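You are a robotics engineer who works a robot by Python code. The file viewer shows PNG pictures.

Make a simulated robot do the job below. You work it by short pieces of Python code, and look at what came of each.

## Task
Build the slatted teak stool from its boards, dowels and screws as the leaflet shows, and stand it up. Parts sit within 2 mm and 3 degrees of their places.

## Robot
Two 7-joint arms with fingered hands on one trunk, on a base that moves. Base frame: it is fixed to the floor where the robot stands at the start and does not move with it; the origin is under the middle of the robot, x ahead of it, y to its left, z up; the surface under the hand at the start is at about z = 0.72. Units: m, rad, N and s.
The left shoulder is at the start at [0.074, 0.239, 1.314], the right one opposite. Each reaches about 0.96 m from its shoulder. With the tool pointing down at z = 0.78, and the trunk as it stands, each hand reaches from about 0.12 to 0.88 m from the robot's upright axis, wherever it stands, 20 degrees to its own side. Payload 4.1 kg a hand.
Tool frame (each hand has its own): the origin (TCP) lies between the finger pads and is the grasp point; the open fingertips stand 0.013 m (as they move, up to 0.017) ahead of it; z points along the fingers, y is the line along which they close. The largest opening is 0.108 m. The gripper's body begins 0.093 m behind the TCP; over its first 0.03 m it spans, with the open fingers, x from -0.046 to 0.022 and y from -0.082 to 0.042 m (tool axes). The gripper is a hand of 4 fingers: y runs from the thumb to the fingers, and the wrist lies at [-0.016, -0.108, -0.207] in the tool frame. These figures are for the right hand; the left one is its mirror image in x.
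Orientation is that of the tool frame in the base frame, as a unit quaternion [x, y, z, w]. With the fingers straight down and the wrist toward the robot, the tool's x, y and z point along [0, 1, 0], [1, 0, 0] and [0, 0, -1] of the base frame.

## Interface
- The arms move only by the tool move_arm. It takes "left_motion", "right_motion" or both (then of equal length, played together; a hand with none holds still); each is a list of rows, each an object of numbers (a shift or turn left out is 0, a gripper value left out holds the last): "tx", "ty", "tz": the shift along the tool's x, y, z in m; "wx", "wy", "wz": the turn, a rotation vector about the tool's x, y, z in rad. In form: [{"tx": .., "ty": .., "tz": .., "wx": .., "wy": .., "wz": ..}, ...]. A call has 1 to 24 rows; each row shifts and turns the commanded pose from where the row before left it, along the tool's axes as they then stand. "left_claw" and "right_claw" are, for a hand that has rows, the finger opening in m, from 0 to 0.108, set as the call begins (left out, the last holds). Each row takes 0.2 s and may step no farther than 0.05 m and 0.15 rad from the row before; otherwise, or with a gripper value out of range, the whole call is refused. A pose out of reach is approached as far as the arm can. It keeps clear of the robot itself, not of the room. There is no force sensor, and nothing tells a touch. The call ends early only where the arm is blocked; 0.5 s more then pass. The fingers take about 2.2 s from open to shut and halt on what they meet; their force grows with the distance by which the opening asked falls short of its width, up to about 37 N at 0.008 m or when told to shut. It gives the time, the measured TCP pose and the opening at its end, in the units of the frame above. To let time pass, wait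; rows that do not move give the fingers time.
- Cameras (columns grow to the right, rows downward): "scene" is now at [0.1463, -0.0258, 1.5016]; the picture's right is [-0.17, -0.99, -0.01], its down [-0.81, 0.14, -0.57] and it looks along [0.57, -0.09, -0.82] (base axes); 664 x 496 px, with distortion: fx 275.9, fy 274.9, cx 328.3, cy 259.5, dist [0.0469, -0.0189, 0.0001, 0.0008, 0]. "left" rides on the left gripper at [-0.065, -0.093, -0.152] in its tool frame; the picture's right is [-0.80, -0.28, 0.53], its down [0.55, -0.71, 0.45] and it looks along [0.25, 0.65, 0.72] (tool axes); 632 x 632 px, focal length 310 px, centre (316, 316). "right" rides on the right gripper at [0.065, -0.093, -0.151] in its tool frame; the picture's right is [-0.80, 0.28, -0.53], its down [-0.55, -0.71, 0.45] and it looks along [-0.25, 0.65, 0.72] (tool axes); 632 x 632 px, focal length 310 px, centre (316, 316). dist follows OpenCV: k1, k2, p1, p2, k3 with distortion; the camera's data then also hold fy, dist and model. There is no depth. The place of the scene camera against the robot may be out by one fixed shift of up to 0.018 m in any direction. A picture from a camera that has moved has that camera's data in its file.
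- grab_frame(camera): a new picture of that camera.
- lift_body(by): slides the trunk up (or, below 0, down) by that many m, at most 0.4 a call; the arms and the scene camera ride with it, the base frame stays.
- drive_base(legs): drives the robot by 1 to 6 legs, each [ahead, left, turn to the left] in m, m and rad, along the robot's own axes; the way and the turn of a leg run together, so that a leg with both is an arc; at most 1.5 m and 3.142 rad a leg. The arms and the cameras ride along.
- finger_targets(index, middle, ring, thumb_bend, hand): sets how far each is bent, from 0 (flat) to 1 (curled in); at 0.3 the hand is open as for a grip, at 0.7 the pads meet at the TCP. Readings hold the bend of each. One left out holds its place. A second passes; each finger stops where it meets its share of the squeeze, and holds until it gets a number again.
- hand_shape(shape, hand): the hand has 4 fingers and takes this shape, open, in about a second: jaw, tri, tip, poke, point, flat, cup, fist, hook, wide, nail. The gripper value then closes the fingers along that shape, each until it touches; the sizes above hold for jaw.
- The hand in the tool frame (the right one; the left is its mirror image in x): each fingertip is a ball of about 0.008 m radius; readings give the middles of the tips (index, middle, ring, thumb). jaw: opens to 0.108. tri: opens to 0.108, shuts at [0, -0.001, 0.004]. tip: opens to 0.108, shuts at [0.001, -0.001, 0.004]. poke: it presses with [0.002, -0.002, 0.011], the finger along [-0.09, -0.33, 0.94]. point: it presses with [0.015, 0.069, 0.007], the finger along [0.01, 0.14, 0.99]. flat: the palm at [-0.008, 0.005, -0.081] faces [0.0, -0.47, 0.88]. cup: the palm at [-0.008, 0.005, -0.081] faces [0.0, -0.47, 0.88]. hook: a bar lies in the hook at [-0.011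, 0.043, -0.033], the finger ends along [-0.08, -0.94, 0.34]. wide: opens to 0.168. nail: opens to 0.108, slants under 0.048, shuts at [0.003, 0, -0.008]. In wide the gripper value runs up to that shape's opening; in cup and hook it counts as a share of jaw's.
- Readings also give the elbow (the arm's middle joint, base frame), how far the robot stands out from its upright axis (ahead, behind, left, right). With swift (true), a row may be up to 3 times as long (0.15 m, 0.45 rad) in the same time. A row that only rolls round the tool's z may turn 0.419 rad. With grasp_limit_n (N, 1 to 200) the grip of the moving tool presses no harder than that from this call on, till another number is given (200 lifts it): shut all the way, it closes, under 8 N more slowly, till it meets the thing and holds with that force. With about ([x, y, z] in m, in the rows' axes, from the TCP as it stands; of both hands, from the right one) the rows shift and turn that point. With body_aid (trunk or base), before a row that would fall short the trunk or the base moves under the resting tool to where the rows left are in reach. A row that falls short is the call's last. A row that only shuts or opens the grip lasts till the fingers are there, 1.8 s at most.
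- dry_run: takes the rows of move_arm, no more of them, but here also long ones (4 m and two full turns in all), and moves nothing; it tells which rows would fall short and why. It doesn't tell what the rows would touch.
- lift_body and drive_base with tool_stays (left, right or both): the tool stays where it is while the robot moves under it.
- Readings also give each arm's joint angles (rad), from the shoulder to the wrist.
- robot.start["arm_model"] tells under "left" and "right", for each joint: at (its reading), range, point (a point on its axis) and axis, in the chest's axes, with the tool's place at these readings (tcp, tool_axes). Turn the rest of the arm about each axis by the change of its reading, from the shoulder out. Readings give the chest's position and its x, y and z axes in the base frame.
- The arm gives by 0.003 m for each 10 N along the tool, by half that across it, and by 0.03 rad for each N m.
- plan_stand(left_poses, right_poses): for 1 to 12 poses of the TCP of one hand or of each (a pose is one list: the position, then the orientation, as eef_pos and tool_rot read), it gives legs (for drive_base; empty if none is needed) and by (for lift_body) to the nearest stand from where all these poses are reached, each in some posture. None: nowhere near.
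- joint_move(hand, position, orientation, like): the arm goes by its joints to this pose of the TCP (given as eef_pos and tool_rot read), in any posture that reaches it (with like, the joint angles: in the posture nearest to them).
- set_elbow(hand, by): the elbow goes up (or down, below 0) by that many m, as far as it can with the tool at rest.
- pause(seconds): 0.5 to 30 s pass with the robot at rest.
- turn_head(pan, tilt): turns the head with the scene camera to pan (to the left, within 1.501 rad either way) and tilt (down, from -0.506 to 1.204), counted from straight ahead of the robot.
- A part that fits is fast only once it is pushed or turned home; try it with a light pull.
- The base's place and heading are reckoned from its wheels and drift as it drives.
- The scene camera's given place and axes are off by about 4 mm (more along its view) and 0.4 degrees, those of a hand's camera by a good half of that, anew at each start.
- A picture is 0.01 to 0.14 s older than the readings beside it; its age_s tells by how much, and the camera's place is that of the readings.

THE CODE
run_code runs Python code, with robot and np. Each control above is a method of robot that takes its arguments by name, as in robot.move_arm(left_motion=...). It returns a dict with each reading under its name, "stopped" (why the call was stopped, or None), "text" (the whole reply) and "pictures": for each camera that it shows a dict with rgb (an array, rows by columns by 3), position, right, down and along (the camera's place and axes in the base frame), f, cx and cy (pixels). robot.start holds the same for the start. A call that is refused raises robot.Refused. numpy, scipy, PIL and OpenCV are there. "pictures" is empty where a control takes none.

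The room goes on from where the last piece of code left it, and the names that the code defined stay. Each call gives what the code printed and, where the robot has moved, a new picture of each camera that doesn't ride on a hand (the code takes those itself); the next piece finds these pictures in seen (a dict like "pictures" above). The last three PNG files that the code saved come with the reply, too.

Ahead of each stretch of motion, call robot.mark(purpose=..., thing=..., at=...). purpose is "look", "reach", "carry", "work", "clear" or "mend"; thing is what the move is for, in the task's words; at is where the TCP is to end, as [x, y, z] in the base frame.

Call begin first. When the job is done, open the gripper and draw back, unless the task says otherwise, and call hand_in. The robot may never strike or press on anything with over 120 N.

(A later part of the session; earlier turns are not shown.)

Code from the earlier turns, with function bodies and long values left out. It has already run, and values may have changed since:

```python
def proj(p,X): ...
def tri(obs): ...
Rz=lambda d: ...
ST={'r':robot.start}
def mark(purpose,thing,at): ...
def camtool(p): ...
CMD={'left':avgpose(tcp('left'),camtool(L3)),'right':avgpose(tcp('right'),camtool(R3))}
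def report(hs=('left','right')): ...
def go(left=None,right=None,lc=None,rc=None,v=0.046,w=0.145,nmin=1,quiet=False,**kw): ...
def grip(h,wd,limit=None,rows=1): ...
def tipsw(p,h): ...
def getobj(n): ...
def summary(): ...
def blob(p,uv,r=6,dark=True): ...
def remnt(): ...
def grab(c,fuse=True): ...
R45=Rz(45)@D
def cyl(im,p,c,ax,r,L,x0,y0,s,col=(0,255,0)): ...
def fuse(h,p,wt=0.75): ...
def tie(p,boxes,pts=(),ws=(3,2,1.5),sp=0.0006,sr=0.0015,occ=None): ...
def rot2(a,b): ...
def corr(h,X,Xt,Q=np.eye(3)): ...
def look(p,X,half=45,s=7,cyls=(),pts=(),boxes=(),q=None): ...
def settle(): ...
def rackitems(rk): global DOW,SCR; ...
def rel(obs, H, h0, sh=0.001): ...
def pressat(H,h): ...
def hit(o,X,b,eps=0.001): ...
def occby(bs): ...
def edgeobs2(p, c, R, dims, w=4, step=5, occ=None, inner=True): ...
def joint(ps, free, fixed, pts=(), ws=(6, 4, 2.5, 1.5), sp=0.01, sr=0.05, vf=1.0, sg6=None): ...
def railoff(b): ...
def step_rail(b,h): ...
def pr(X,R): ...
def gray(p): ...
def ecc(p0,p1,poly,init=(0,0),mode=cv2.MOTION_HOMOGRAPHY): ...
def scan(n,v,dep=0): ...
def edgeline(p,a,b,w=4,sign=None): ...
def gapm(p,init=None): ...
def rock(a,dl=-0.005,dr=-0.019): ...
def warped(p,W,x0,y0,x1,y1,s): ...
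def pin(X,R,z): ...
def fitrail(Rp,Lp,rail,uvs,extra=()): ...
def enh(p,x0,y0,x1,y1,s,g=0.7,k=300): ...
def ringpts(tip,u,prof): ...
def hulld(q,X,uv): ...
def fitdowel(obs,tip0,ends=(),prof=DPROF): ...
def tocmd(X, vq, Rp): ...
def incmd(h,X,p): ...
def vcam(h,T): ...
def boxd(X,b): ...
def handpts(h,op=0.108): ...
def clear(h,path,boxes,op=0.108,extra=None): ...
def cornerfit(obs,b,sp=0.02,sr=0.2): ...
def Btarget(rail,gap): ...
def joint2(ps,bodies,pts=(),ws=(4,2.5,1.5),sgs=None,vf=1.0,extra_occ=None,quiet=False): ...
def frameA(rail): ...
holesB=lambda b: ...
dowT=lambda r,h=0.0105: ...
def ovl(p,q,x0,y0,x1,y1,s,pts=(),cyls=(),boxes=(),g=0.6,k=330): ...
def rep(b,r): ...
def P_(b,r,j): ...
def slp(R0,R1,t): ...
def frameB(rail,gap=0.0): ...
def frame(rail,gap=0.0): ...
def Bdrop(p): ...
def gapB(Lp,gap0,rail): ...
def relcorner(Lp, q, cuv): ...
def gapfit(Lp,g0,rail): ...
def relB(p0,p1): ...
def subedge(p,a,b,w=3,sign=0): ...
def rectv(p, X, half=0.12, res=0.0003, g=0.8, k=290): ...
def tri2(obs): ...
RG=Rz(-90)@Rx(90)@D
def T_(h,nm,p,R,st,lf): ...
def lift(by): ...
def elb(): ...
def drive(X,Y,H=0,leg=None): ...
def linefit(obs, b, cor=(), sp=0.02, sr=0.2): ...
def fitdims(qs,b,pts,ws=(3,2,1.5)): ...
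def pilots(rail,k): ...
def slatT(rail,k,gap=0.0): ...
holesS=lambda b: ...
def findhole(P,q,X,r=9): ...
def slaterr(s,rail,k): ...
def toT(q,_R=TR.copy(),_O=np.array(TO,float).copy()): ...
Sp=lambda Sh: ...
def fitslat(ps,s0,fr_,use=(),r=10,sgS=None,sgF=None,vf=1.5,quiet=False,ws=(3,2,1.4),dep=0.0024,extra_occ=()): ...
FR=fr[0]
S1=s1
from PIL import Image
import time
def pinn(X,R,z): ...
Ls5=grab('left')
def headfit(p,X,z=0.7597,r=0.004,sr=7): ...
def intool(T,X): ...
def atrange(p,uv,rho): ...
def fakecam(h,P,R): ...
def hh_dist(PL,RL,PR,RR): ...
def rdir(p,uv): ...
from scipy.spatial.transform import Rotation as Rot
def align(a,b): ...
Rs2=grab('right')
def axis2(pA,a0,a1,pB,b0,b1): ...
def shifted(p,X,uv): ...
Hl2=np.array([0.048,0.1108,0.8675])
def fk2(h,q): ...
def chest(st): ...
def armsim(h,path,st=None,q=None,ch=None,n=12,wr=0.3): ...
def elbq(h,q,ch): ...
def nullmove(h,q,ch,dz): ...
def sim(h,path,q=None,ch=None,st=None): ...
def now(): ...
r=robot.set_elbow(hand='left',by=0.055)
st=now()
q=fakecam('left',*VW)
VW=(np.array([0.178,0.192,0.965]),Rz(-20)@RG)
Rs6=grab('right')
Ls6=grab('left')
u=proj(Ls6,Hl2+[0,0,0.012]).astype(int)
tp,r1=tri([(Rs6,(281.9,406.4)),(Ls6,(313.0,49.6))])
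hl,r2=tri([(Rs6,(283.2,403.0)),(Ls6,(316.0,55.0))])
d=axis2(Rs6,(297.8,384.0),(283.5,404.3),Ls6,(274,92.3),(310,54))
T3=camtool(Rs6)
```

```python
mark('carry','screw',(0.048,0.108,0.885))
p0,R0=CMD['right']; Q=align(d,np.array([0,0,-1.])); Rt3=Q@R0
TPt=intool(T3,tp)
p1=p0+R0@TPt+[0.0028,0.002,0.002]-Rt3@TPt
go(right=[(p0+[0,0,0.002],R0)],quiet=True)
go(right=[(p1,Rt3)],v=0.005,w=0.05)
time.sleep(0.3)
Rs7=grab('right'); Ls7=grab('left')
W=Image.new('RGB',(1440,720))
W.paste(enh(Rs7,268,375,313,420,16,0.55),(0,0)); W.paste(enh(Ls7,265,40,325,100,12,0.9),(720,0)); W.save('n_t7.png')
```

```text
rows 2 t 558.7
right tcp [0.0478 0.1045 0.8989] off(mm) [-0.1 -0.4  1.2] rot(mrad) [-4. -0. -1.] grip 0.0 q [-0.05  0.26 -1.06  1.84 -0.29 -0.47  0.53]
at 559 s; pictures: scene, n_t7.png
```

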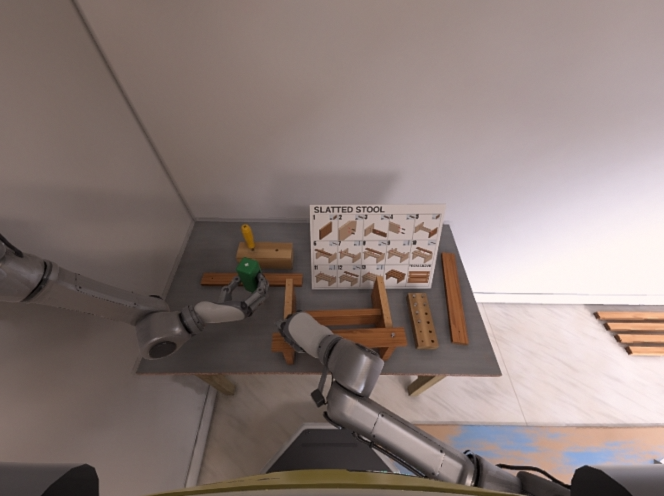

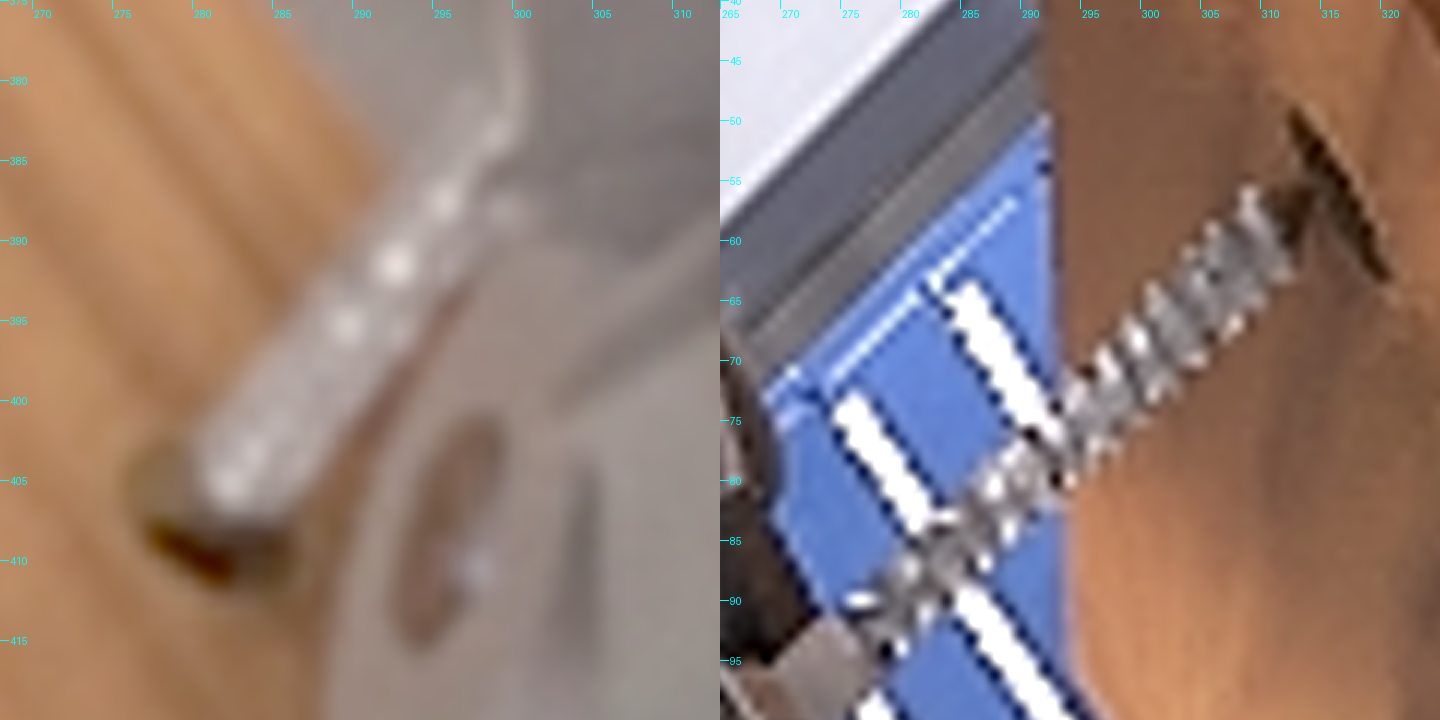

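```python
p0,R0=CMD['right']
go(right=[(p0+[0.001,0.0007,-0.001],R0)],quiet=True)
go(right=[(p0+[0.001,0.0007,-0.008],R0)],v=0.003)
time.sleep(0.3)
Rs8=grab('right'); Ls8=grab('left')
W=Image.new('RGB',(1440,720))
W.paste(enh(Rs8,268,370,313,415,16,0.55),(0,0)); W.paste(enh(Ls8,265,40,325,100,12,0.9),(720,0)); W.save('n_t8.png')
```

```text
rows 3 t 560.7
right tcp [0.0493 0.1051 0.8912] off(mm) [ 0.5 -0.6  1.5] rot(mrad) [-4. -0. -1.] grip 0.0 q [-0.05  0.26 -1.06  1.82 -0.29 -0.44  0.53]
at 561 s; pictures: scene, n_t8.png
```

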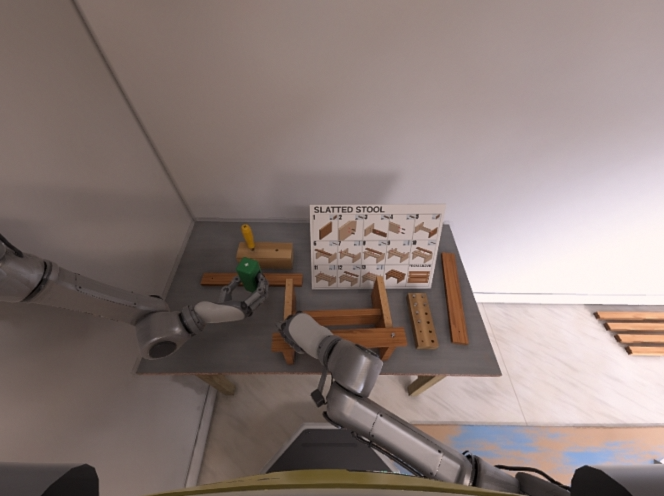

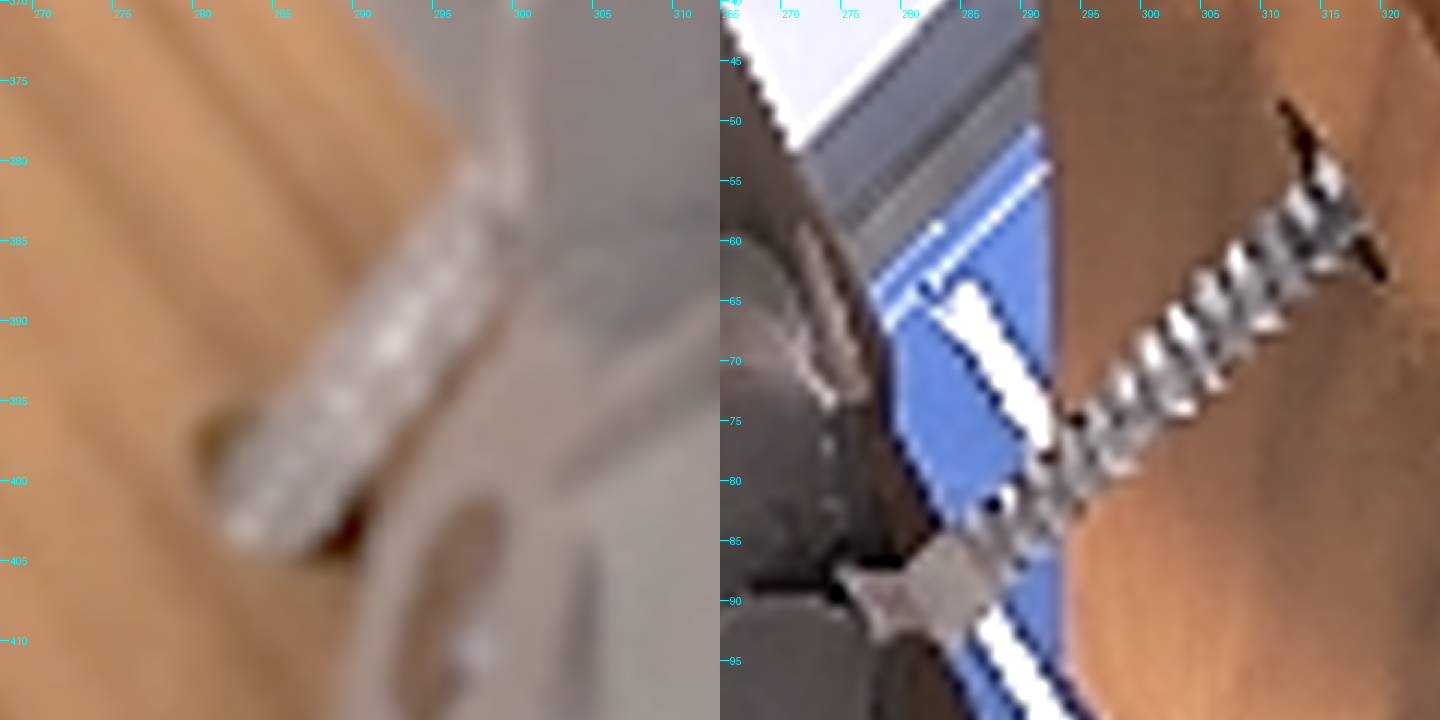

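```python
p0,R0=CMD['right']
go(right=[(p0+[0.0,0.0,-0.007],R0)],v=0.004)
Ls9=grab('left')
mark('clear','screw',p0+[0,0,0.03])
grip('right',0.016)
p0,R0=CMD['right']
go(right=[(p0+[-0.002,-0.004,0.035],R0)],v=0.02)
time.sleep(0.3)
Rs10=grab('right'); Ls10=grab('left')
W=Image.new('RGB',(1440,1440))
W.paste(enh(Ls9,235,20,355,140,6,0.9),(0,0)); W.paste(enh(Ls10,275,40,335,100,12,0.9),(720,0)); W.paste(enh(Rs10,235,390,295,450,12,0.55),(0,720)); W.save('n_t10.png')
```

```text
rows 2 t 561.6
right tcp [0.0491 0.1063 0.8827] off(mm) [ 0.3  0.6 -0. ] rot(mrad) [-4. -0. -1.] grip 0.0 q [-0.06  0.25 -1.05  1.79 -0.29 -0.42  0.52]
right grip 0.0164 bend [0.71, 0.93, 0.95, 0.3] tips [[0.0017, 0.0165, -0.0078], [-0.009, -0.004, -0.0523], [-0.0274, -0.0076, -0.0601], [0.0004, -0.0163, -0.0089]]
rows 2 t 563.5
right tcp [0.0475 0.1007 0.9194] off(mm) [ 0.7 -1.   1.7] rot(mrad) [-4. -0. -1.] grip 0.0163 q [-0.04  0.29 -1.07  1.92 -0.26 -0.53  0.52]
at 563 s; pictures: scene, n_t10.png
```

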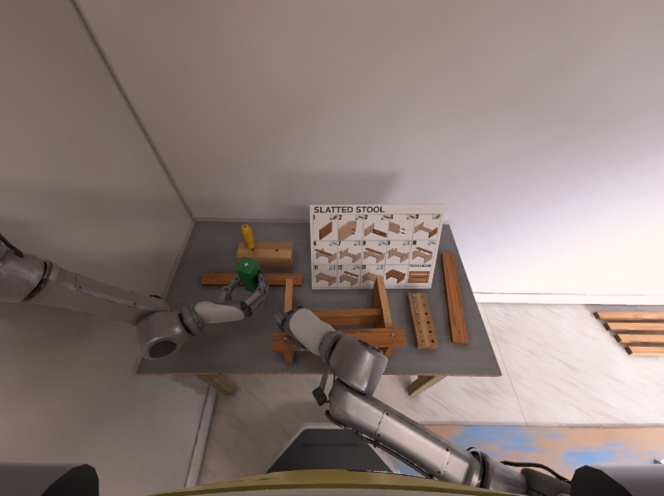

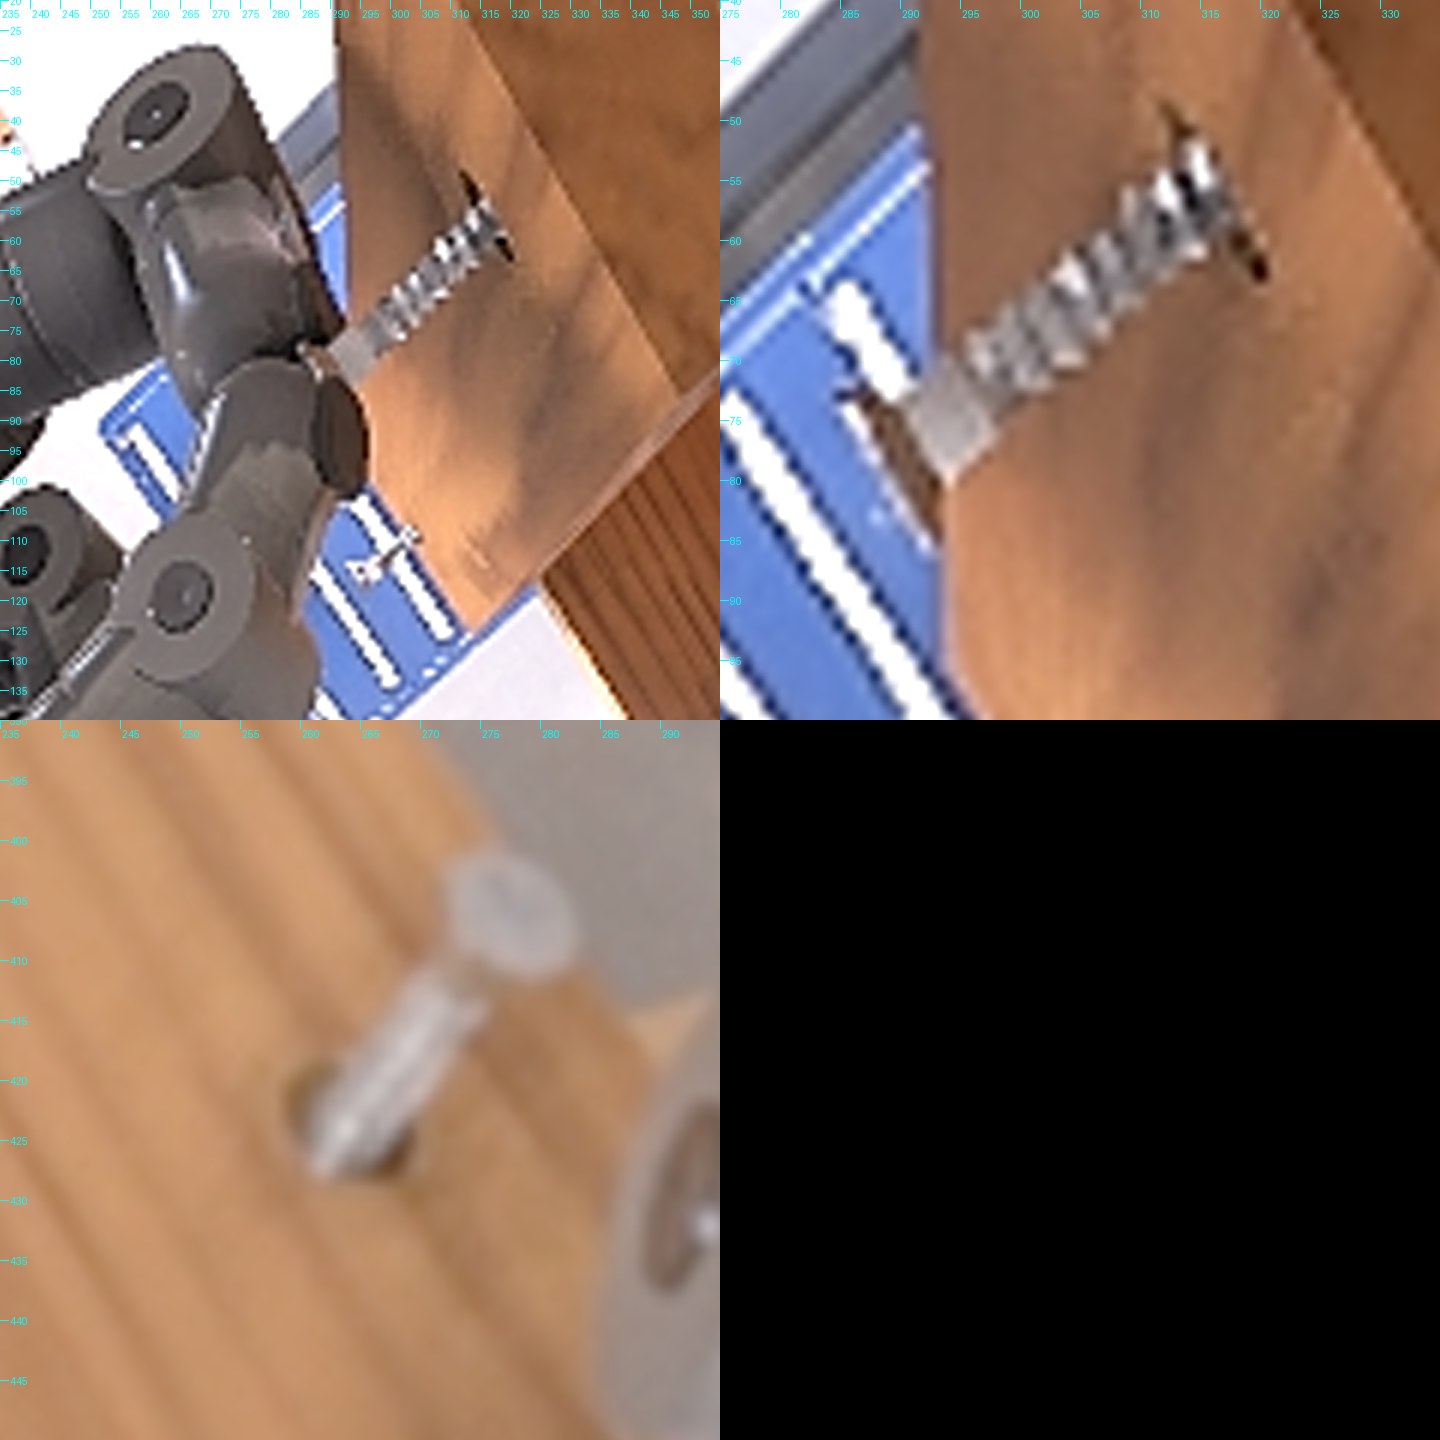

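```python
hd,r1=tri([(Rs10,(277.5,406.3)),(Ls10,(288.3,79.2))]); hl,r2=tri([(Rs10,(264.3,423.3)),(Ls10,(316.3,56.0))]); print(hd,hl,hd-hl,r1,r2)
def hgt(p,X,uv0,uv1):
    rho=np.linalg.norm((X-p['position'])[:2]); return atrange(p,uv1,rho)-atrange(p,uv0,rho)
print(hgt(Ls10,Hl2,(316.3,56.0),(288.3,79.2)))
print(hgt(Ls5,np.array([0.06,-0.17,0.866]),(378.5,199.3),(366.3,207.4)) if 0 else '')
enh(Ls10,285,98,315,128,24,0.9).save('n_t11.png')
s,fr2,vs=fitslat([Rs10,Ls10],S1,frame(FR),quiet=False)
W=Image.new('RGB',(1400,700))
W.paste(ovl(vs[0],vs[0],120,280,400,560,2.5,boxes=[s]+list(fr2)),(0,0)); W.paste(ovl(vs[1],vs[1],280,0,630,350,2,boxes=[s]+list(fr2)),(700,0)); W.save('n_t12.png')
```

```text
[0.0468 0.1092 0.8847] [0.0482 0.1108 0.8658] [-0.0013 -0.0016  0.0189] [array([-2.3,  1.2]), array([-0.3,  3.6])] [array([-2.2,  1. ]), array([-0.2,  3.6])]
[-0.0012  0.0001  0.0189]

holes []
body 0 shift [ 1.1 -0.   0.7] turn [-0.13  0.2   0.27]
body 1 shift [-0.6 -0.6 -0.1] turn [ 0.02 -0.01  0.25]
[(0, 0, 114, 0.12), (0, 1, 85, 0.3), (0, 2, 72, 0.29), (1, 0, 58, 0.14), (1, 1, 19, 0.6), (1, 2, 80, 0.18), (1, 3, 31, 0.12)] []
at 563 s; pictures: n_t11.png, n_t12.png
```

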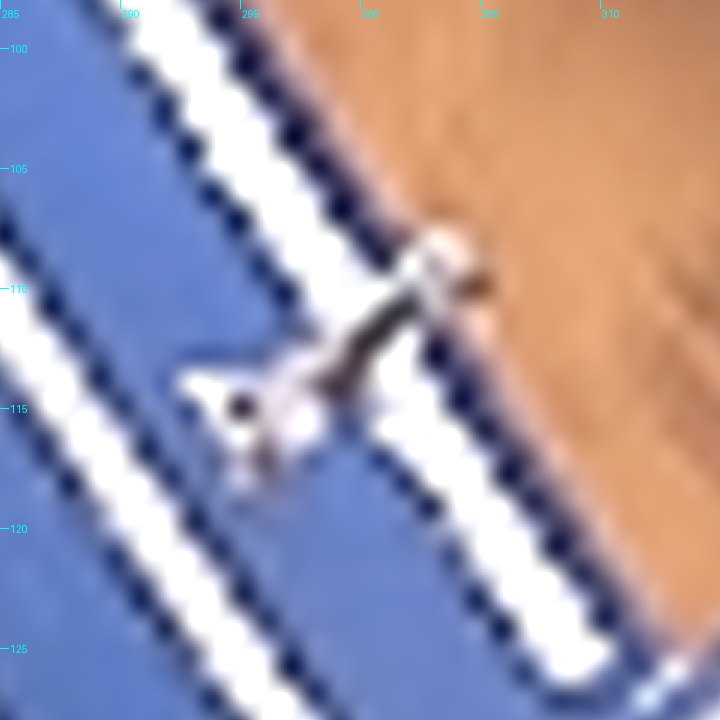

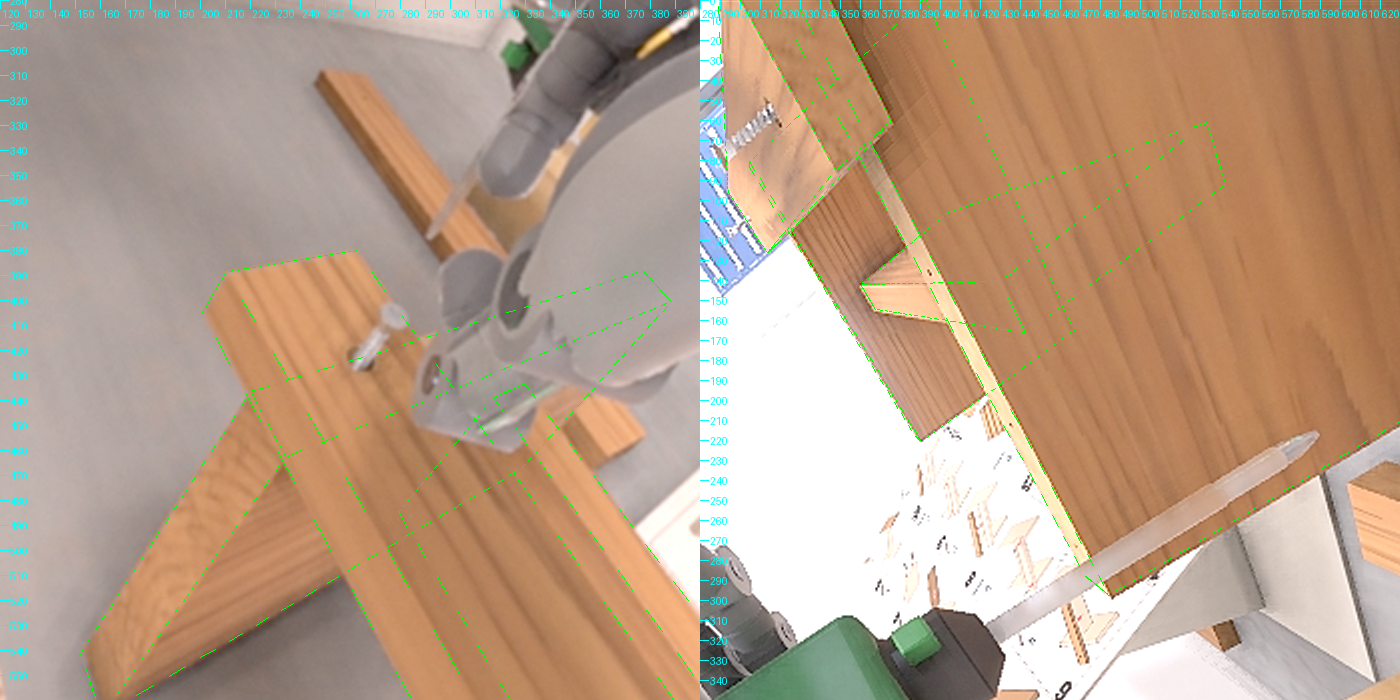

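```python
e=slaterr(s,fr2[0],0)
print(hgt(Ls10,np.array([0.059,-0.17,0.866]),(303.7,108.3),(293.7,116.0)))
s_b,fr_b,vs_b=fitslat([Rs10,Ls10,Rs8,Ls8],s,fr2,quiet=True); slaterr(s_b,fr_b[0],0)
s_c,fr_c,vs_c=fitslat([Rs10,Ls10,Rs2],s,fr2,quiet=True); slaterr(s_c,fr_c[0],0)
print(s[0],fr2[0][0])
```

```text
hole-pilot mm L [-1.76  0.27  0.42] R [-0.2   0.33  1.89] roll -0.08
[-0.0012  0.      0.0162]
hole-pilot mm L [-1.81  0.12  0.34] R [-0.1   0.19  1.82] roll -0.08
hole-pilot mm L [-1.1   0.27  0.41] R [0.91 0.36 1.96] roll -0.0
[ 0.0528 -0.0321  0.8592] [ 0.1409 -0.0289  0.7953]
at 563 s; pictures: none, as the robot has not moved
```

```python
frs=fr2[0]
P234=[pilots(frs,k)[0] for k in (1,2,3)]
W=Image.new('RGB',(1440,720)); uvs=[]
for i,X in enumerate(P234):
    u=proj(vs[1],X); b=blob(Ls10,u,r=4); print(u,b); uvs.append(np.array(b[:2] if not isinstance(b,tuple) else b[0]))
    W.paste(enh(Ls10,int(u[0])-10,int(u[1])-10,int(u[0])+10,int(u[1])+10,18,0.9),(i*360,0))
W.paste(enh(Ls10,306,46,326,66,18,0.9),(1080,0))
W.paste(enh(Ls10,338,58,388,108,7,0.9),(0,365))
W.save('n_t13.png')
```

```text
[393.8161 134.1627] (array([394.4918, 136.    ]), np.float64(2.90095087163233))
[434.5331 210.5243] (array([435., 212.]), np.float64(1.0))
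[467.1306 271.6586] (array([470.6473, 269.0599]), np.float64(5.669939577039274))
at 563 s; pictures: n_t13.png
```

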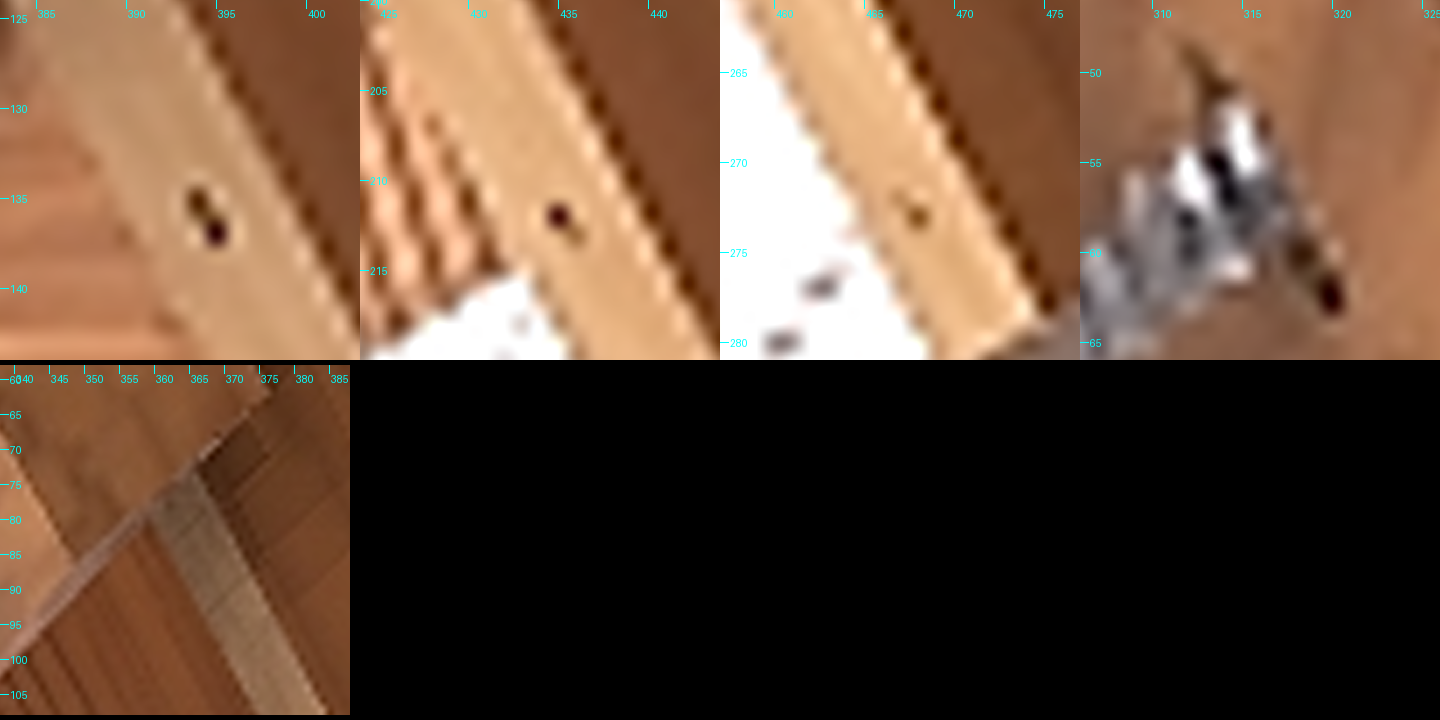

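```python
from scipy.optimize import least_squares
def pilfit(p,rail,side,obs,sg=0.003):
    # obs: {k:uv}; returns a copy of p moved so that the pilots match
    def mk(x):
        q=dict(p); q['position']=p['position']+x[:3]; Q=Rot.from_rotvec(x[3:]).as_matrix()
        for k in ['right','down','along']: q[k]=Q@p[k]
        return q
    def f(x):
        q=mk(x); r=[(proj(q,pilots(rail,k)[side])-np.array(uv))/0.25 for k,uv in obs.items()]
        return np.r_[np.concatenate(r),x[:3]/sg,x[3:]/0.003]
    s=least_squares(f,np.zeros(6),x_scale=1e-3); return mk(s.x),s.x,s.fun[:2*len(obs)]*0.25
q,x,res=pilfit(vs[1],frs,0,{1:(394.5,136.05),2:(435.3,212.3),3:(467.8,272.7)}); print(x,res)
P1=pilots(frs,0)[0]; ax=pilots(frs,1)[0]-P1; ax/=np.linalg.norm(ax); ay=np.cross([0,0,1],ax)
def onpl(p,uv,X,n):
    r=rdir(p,uv); return p['position']+r*((X-p['position'])@n)/(r@n)
for uv in [(316.1,55.8),(311.8,48.3),(320.4,63.4),(288.3,79.2)]:
    h=onpl(q,uv,P1,ay)-P1; print(uv,h@ax,h[2])
```

```text
[-0.0013 -0.0002 -0.0002  0.0001 -0.0013  0.0001] [ 0.0718  0.0685 -0.0744 -0.245  -0.0103  0.1807]
(316.1, 55.8) -0.0027000438877752336 0.01608590246773245
(311.8, 48.3) -0.006704730405718631 0.016048269435717022
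(320.4, 63.4) 0.001419326788524524 0.016150883303107877
(288.3, 79.2) -0.003799432979541181 0.03524526990514176
at 563 s; pictures: none, as the robot has not moved
```

```python
mark('mend','slat',(0.052,0.110,0.874))
PINN=np.array([0.0022,-0.0006,0])
hd=np.array([0.0478,0.1092,0.886])
fuse('right',Rs10)
go(right=[(pinn(hd,R45,0.905),R45),(pinn(hd,R45,0.884),R45)],v=0.015,w=0.13)
time.sleep(0.3)
Ra1=grab('right'); La1=grab('left')
tw=tipsw(Ra1,'right'); m=(tw[0]+tw[3])/2; print(m,proj(Ra1,hd),proj(La1,m))
W=Image.new('RGB',(1440,720))
W.paste(enh(Ra1,275,340,335,400,12,0.55),(0,0)); W.paste(enh(La1,245,30,335,120,8,0.9),(720,0)); W.save('n_a1.png')
```

```text
rows 8 t 565.5
right tcp [0.0494 0.1088 0.8841] off(mm) [-0.4  0.7  0.1] rot(mrad) [1. 8. 5.] grip 0.0163 q [ 0.19  0.15 -1.15  1.86 -0.04 -1.19  0.49]
[0.0483 0.1093 0.8929] [310.5643 378.0912] [278.4728  95.8467]
at 565 s; pictures: scene, n_a1.png
```

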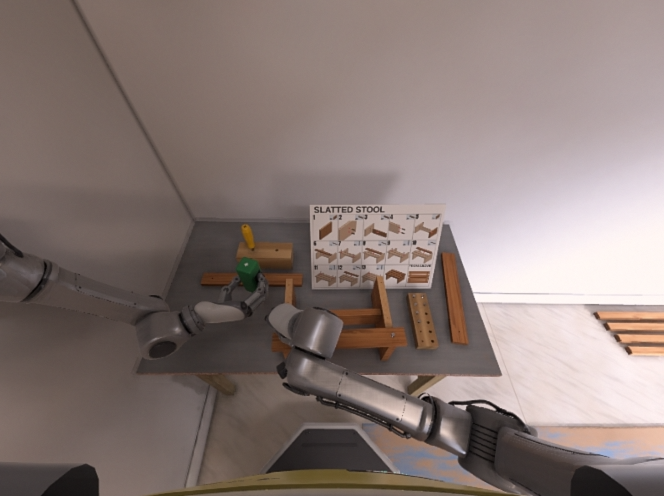

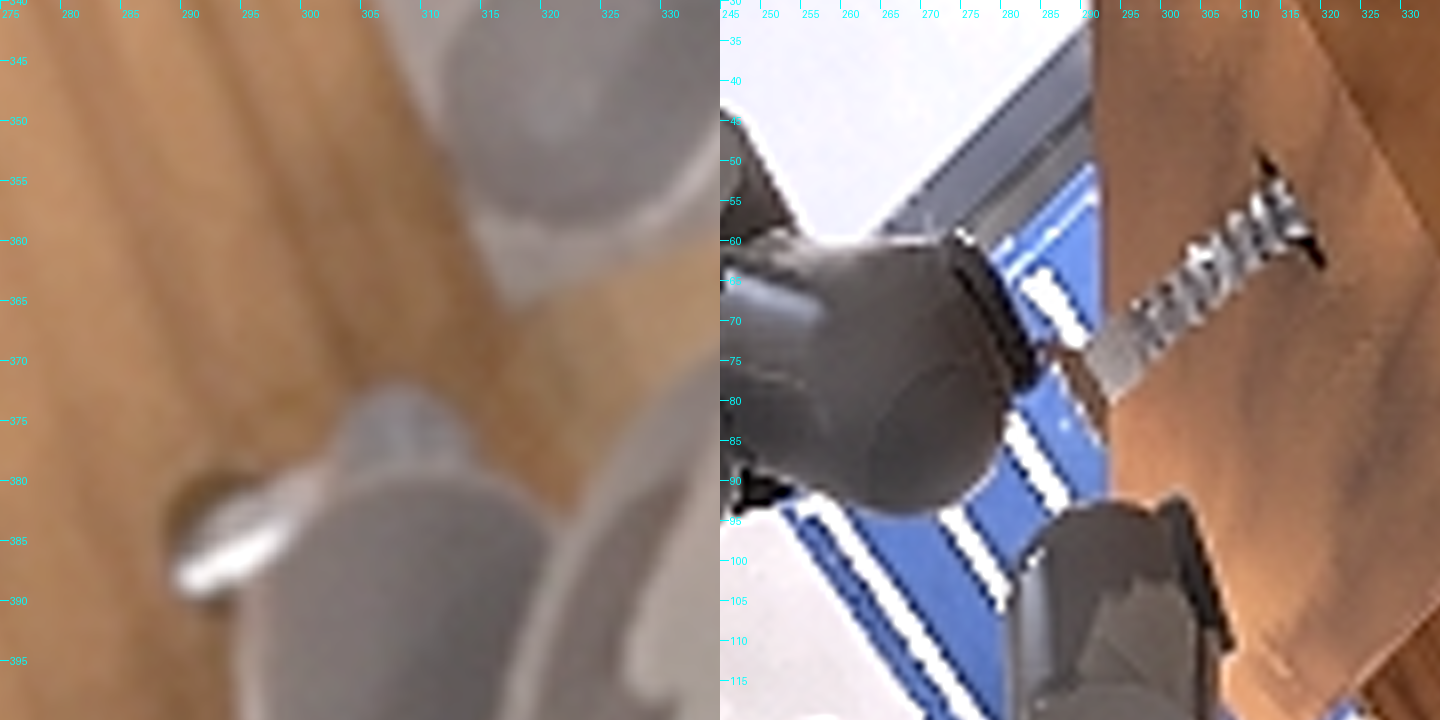

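```python
p0,R0=CMD['right']
go(right=[(p0+[0,0,-0.010],R0)],v=0.005)
grip('right',0.0,limit=4)
time.sleep(0.5)
Ra2=grab('right'); La2=grab('left')
W=Image.new('RGB',(1440,720))
W.paste(enh(Ra2,275,340,335,400,12,0.55),(0,0)); W.paste(enh(La2,275,40,335,100,12,0.9),(720,0)); W.save('n_a2.png')
def slatx(p):
    # back edge of the slat's end face and pilot 2, along the image's X direction
    b=blob(p,(394.5,136),r=4)[0]
    from scipy.ndimage import map_coordinates as mc
    g=p['rgb'].astype(float).mean(2); t=np.arange(-8,8.01,0.1); prof=0
    for k in np.linspace(0,1,12):
        c=np.array([366.5,71.5])*(1-k)+np.array([375.5,62.5])*k
        prof=prof+mc(g,[c[1]+t*0.707,c[0]+t*0.707],order=1)
    gr=np.gradient(prof); return b,t[np.argmin(gr)]
print(slatx(Ls10),slatx(La1),slatx(La2))
```

```text
rows 3 t 566.3
right tcp [0.0498 0.1069 0.8741] off(mm) [ 0.  -1.1  0.1] rot(mrad) [1. 6. 2.] grip 0.0163 q [ 0.19  0.15 -1.15  1.84 -0.05 -1.16  0.49]
right grip 0.0029 bend [0.74, 0.94, 0.96, 0.3] tips [[0.0034, 0.0079, -0.0088], [-0.0087, -0.0034, -0.0531], [-0.0277, -0.0068, -0.0626], [0.0026, -0.01, -0.0095]]
(array([394.4922, 136.    ]), np.float64(0.2999999999999705)) (array([394.5222, 136.0279]), np.float64(0.5999999999999694)) (array([394.5254, 136.    ]), np.float64(0.6999999999999691))
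at 568 s; pictures: scene, n_a2.png
```

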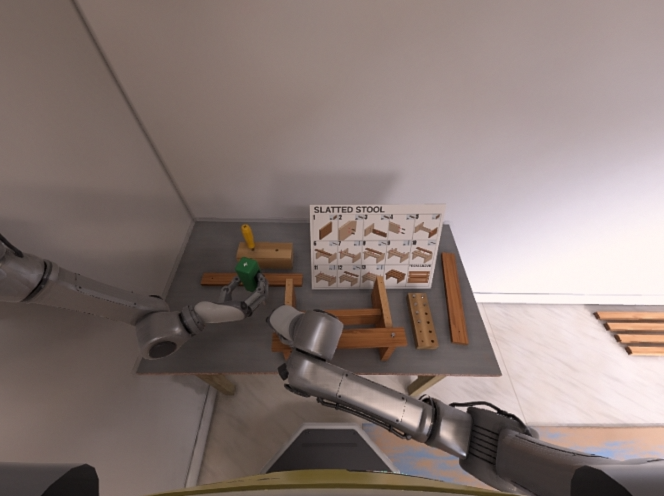

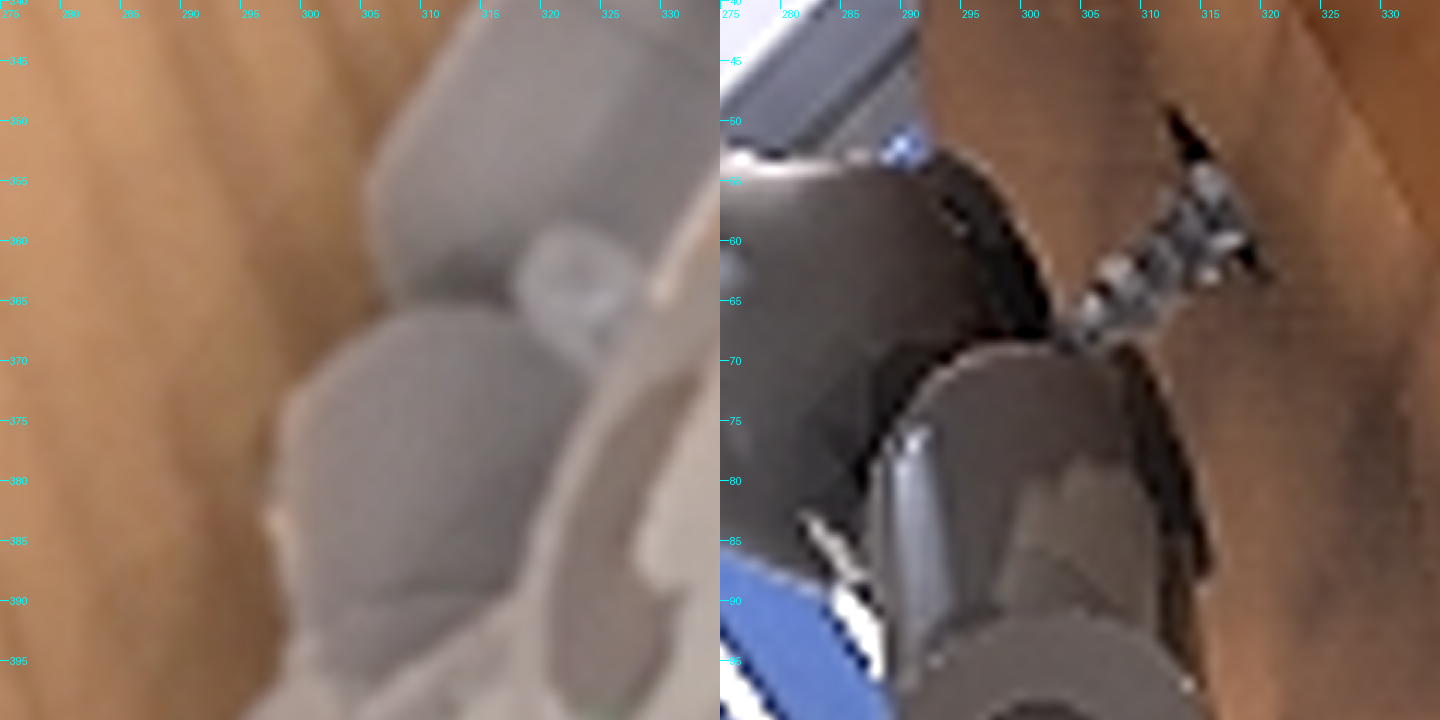

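```python
p0,R0=CMD['right']
go(right=[(p0+[0.0035,0.0,0.0],R0)],v=0.002)
time.sleep(0.3)
Ra3=grab('right'); La3=grab('left')
W=Image.new('RGB',(1440,720))
W.paste(enh(Ra3,275,340,335,400,12,0.55),(0,0)); W.paste(enh(La3,275,40,335,100,12,0.9),(720,0)); W.save('n_a3.png')
print(slatx(La2),slatx(La3))
```

```text
rows 2 t 568.4
right tcp [0.0514 0.1086 0.8739] off(mm) [-1.9  0.6 -0.1] rot(mrad) [1. 6. 2.] grip 0.0016 q [ 0.19  0.15 -1.15  1.83 -0.04 -1.16  0.49]
(array([394.5254, 136.    ]), np.float64(0.6999999999999691)) (array([394.5528, 136.    ]), np.float64(4.199999999999957))
at 569 s; pictures: scene, n_a3.png
```

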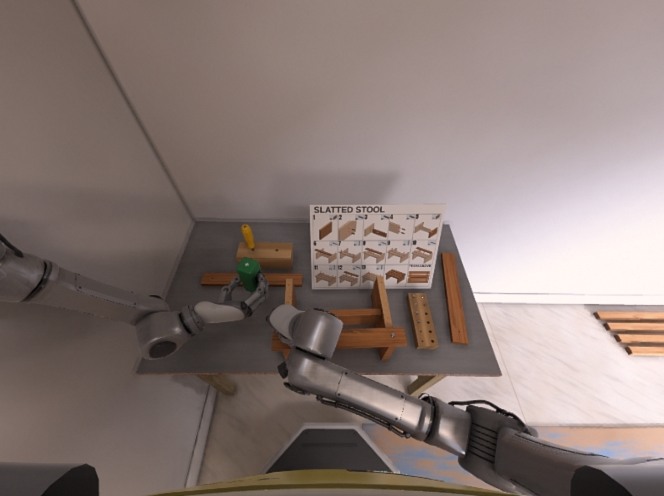

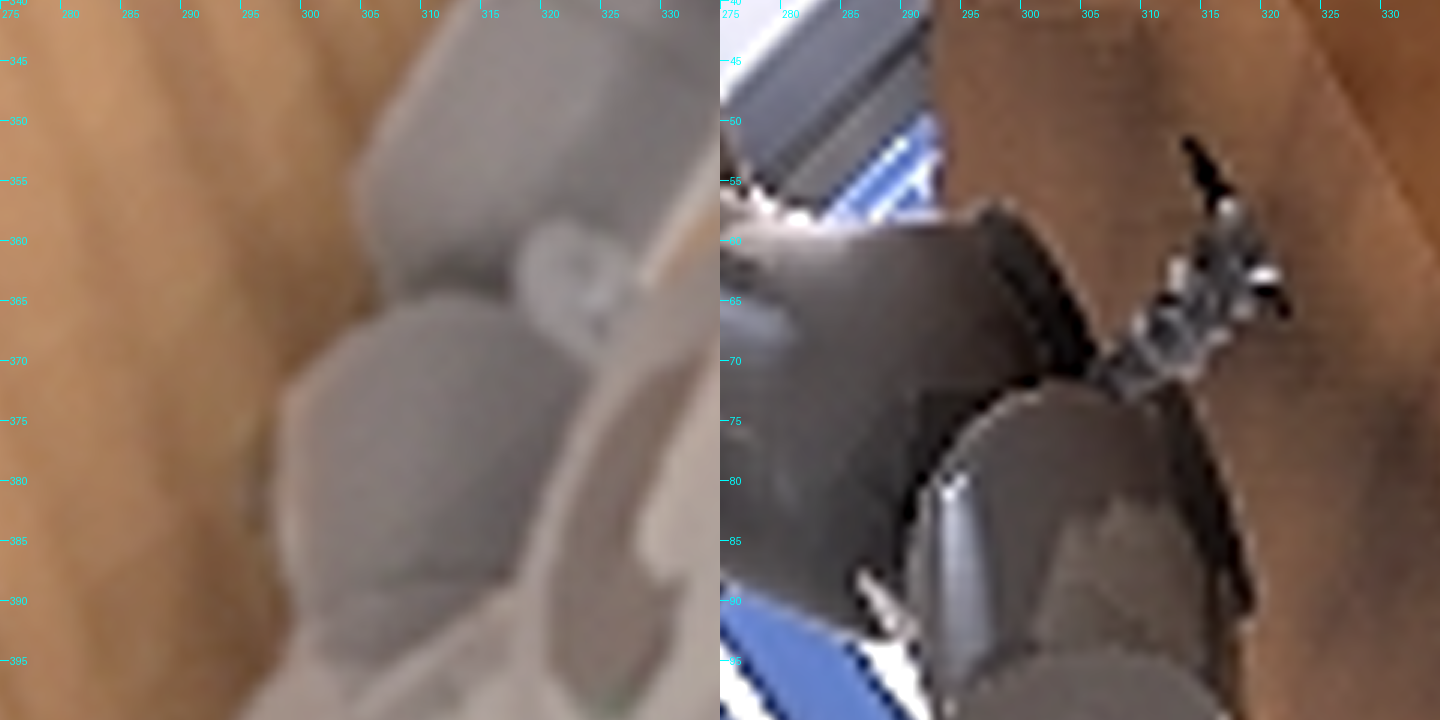

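```python
p0,R0=CMD['right']
go(right=[(p0+[0.0011,0.0,0.0],R0)],v=0.002)
time.sleep(0.3)
Ra4=grab('right'); La4=grab('left')
W=Image.new('RGB',(1440,720))
W.paste(enh(Ra4,275,340,335,400,12,0.55),(0,0)); W.paste(enh(La4,295,45,335,85,18,0.9),(720,0)); W.save('n_a4.png')
print(slatx(La3),slatx(La4))
```

```text
rows 1 t 569.2
right tcp [0.0548 0.1081 0.8741] off(mm) [ 0.4 -0.   0.1] rot(mrad) [1. 6. 2.] grip 0.0016 q [ 0.19  0.15 -1.15  1.83 -0.04 -1.16  0.49]
(array([394.5528, 136.    ]), np.float64(4.199999999999957)) (array([395.    , 136.6499]), np.float64(6.799999999999947))
at 569 s; pictures: scene, n_a4.png
```

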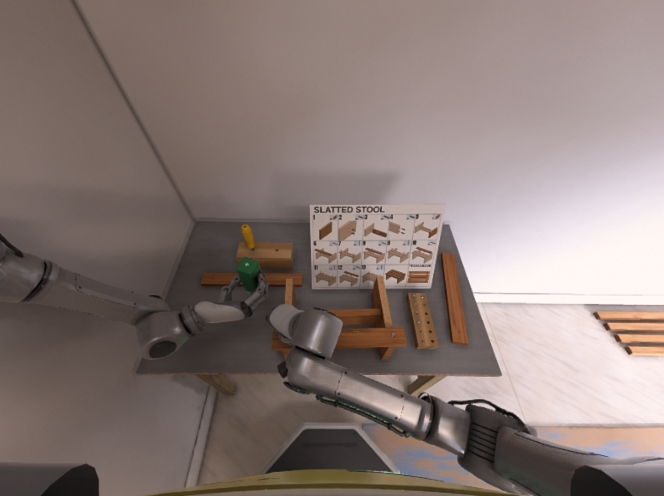

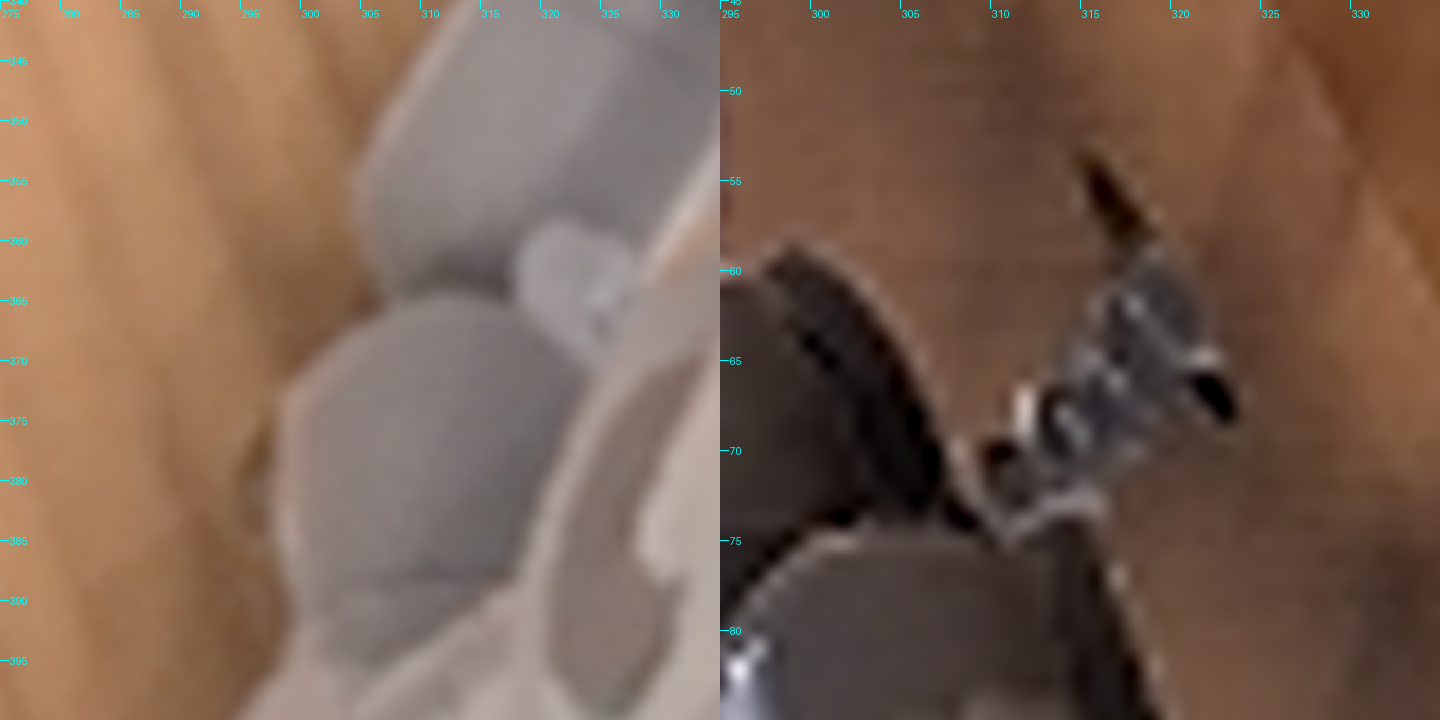

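```python
mark('clear','screw',CMD['right'][0]+[0,0,0.035])
grip('right',0.02)
p0,R0=CMD['right']
go(right=[(p0+[0.0,0.0,0.035],R0)],v=0.02)
time.sleep(0.3)
Ra5=grab('right'); La5=grab('left')
W=Image.new('RGB',(1440,720))
W.paste(enh(Ra5,255,360,315,420,12,0.55),(0,0)); W.paste(enh(La5,280,45,330,95,14,0.9),(720,0)); W.save('n_a5.png')
print(slatx(La4),slatx(La5))
```

```text
right grip 0.0203 bend [0.71, 0.94, 0.95, 0.3] tips [[0.0019, 0.0182, -0.007], [-0.0094, -0.0038, -0.0533], [-0.0262, -0.0078, -0.0601], [0.0015, -0.0183, -0.0091]]
rows 2 t 571.6
right tcp [0.0545 0.1084 0.9073] off(mm) [ 0.1  0.3 -1.7] rot(mrad) [1. 6. 2.] grip 0.0204 q [ 0.21  0.14 -1.13  1.92 -0.02 -1.26  0.47]
(array([395.    , 136.6499]), np.float64(6.799999999999947)) (array([394.9833, 136.6981]), np.float64(6.799999999999947))
at 572 s; pictures: scene, n_a5.png
```

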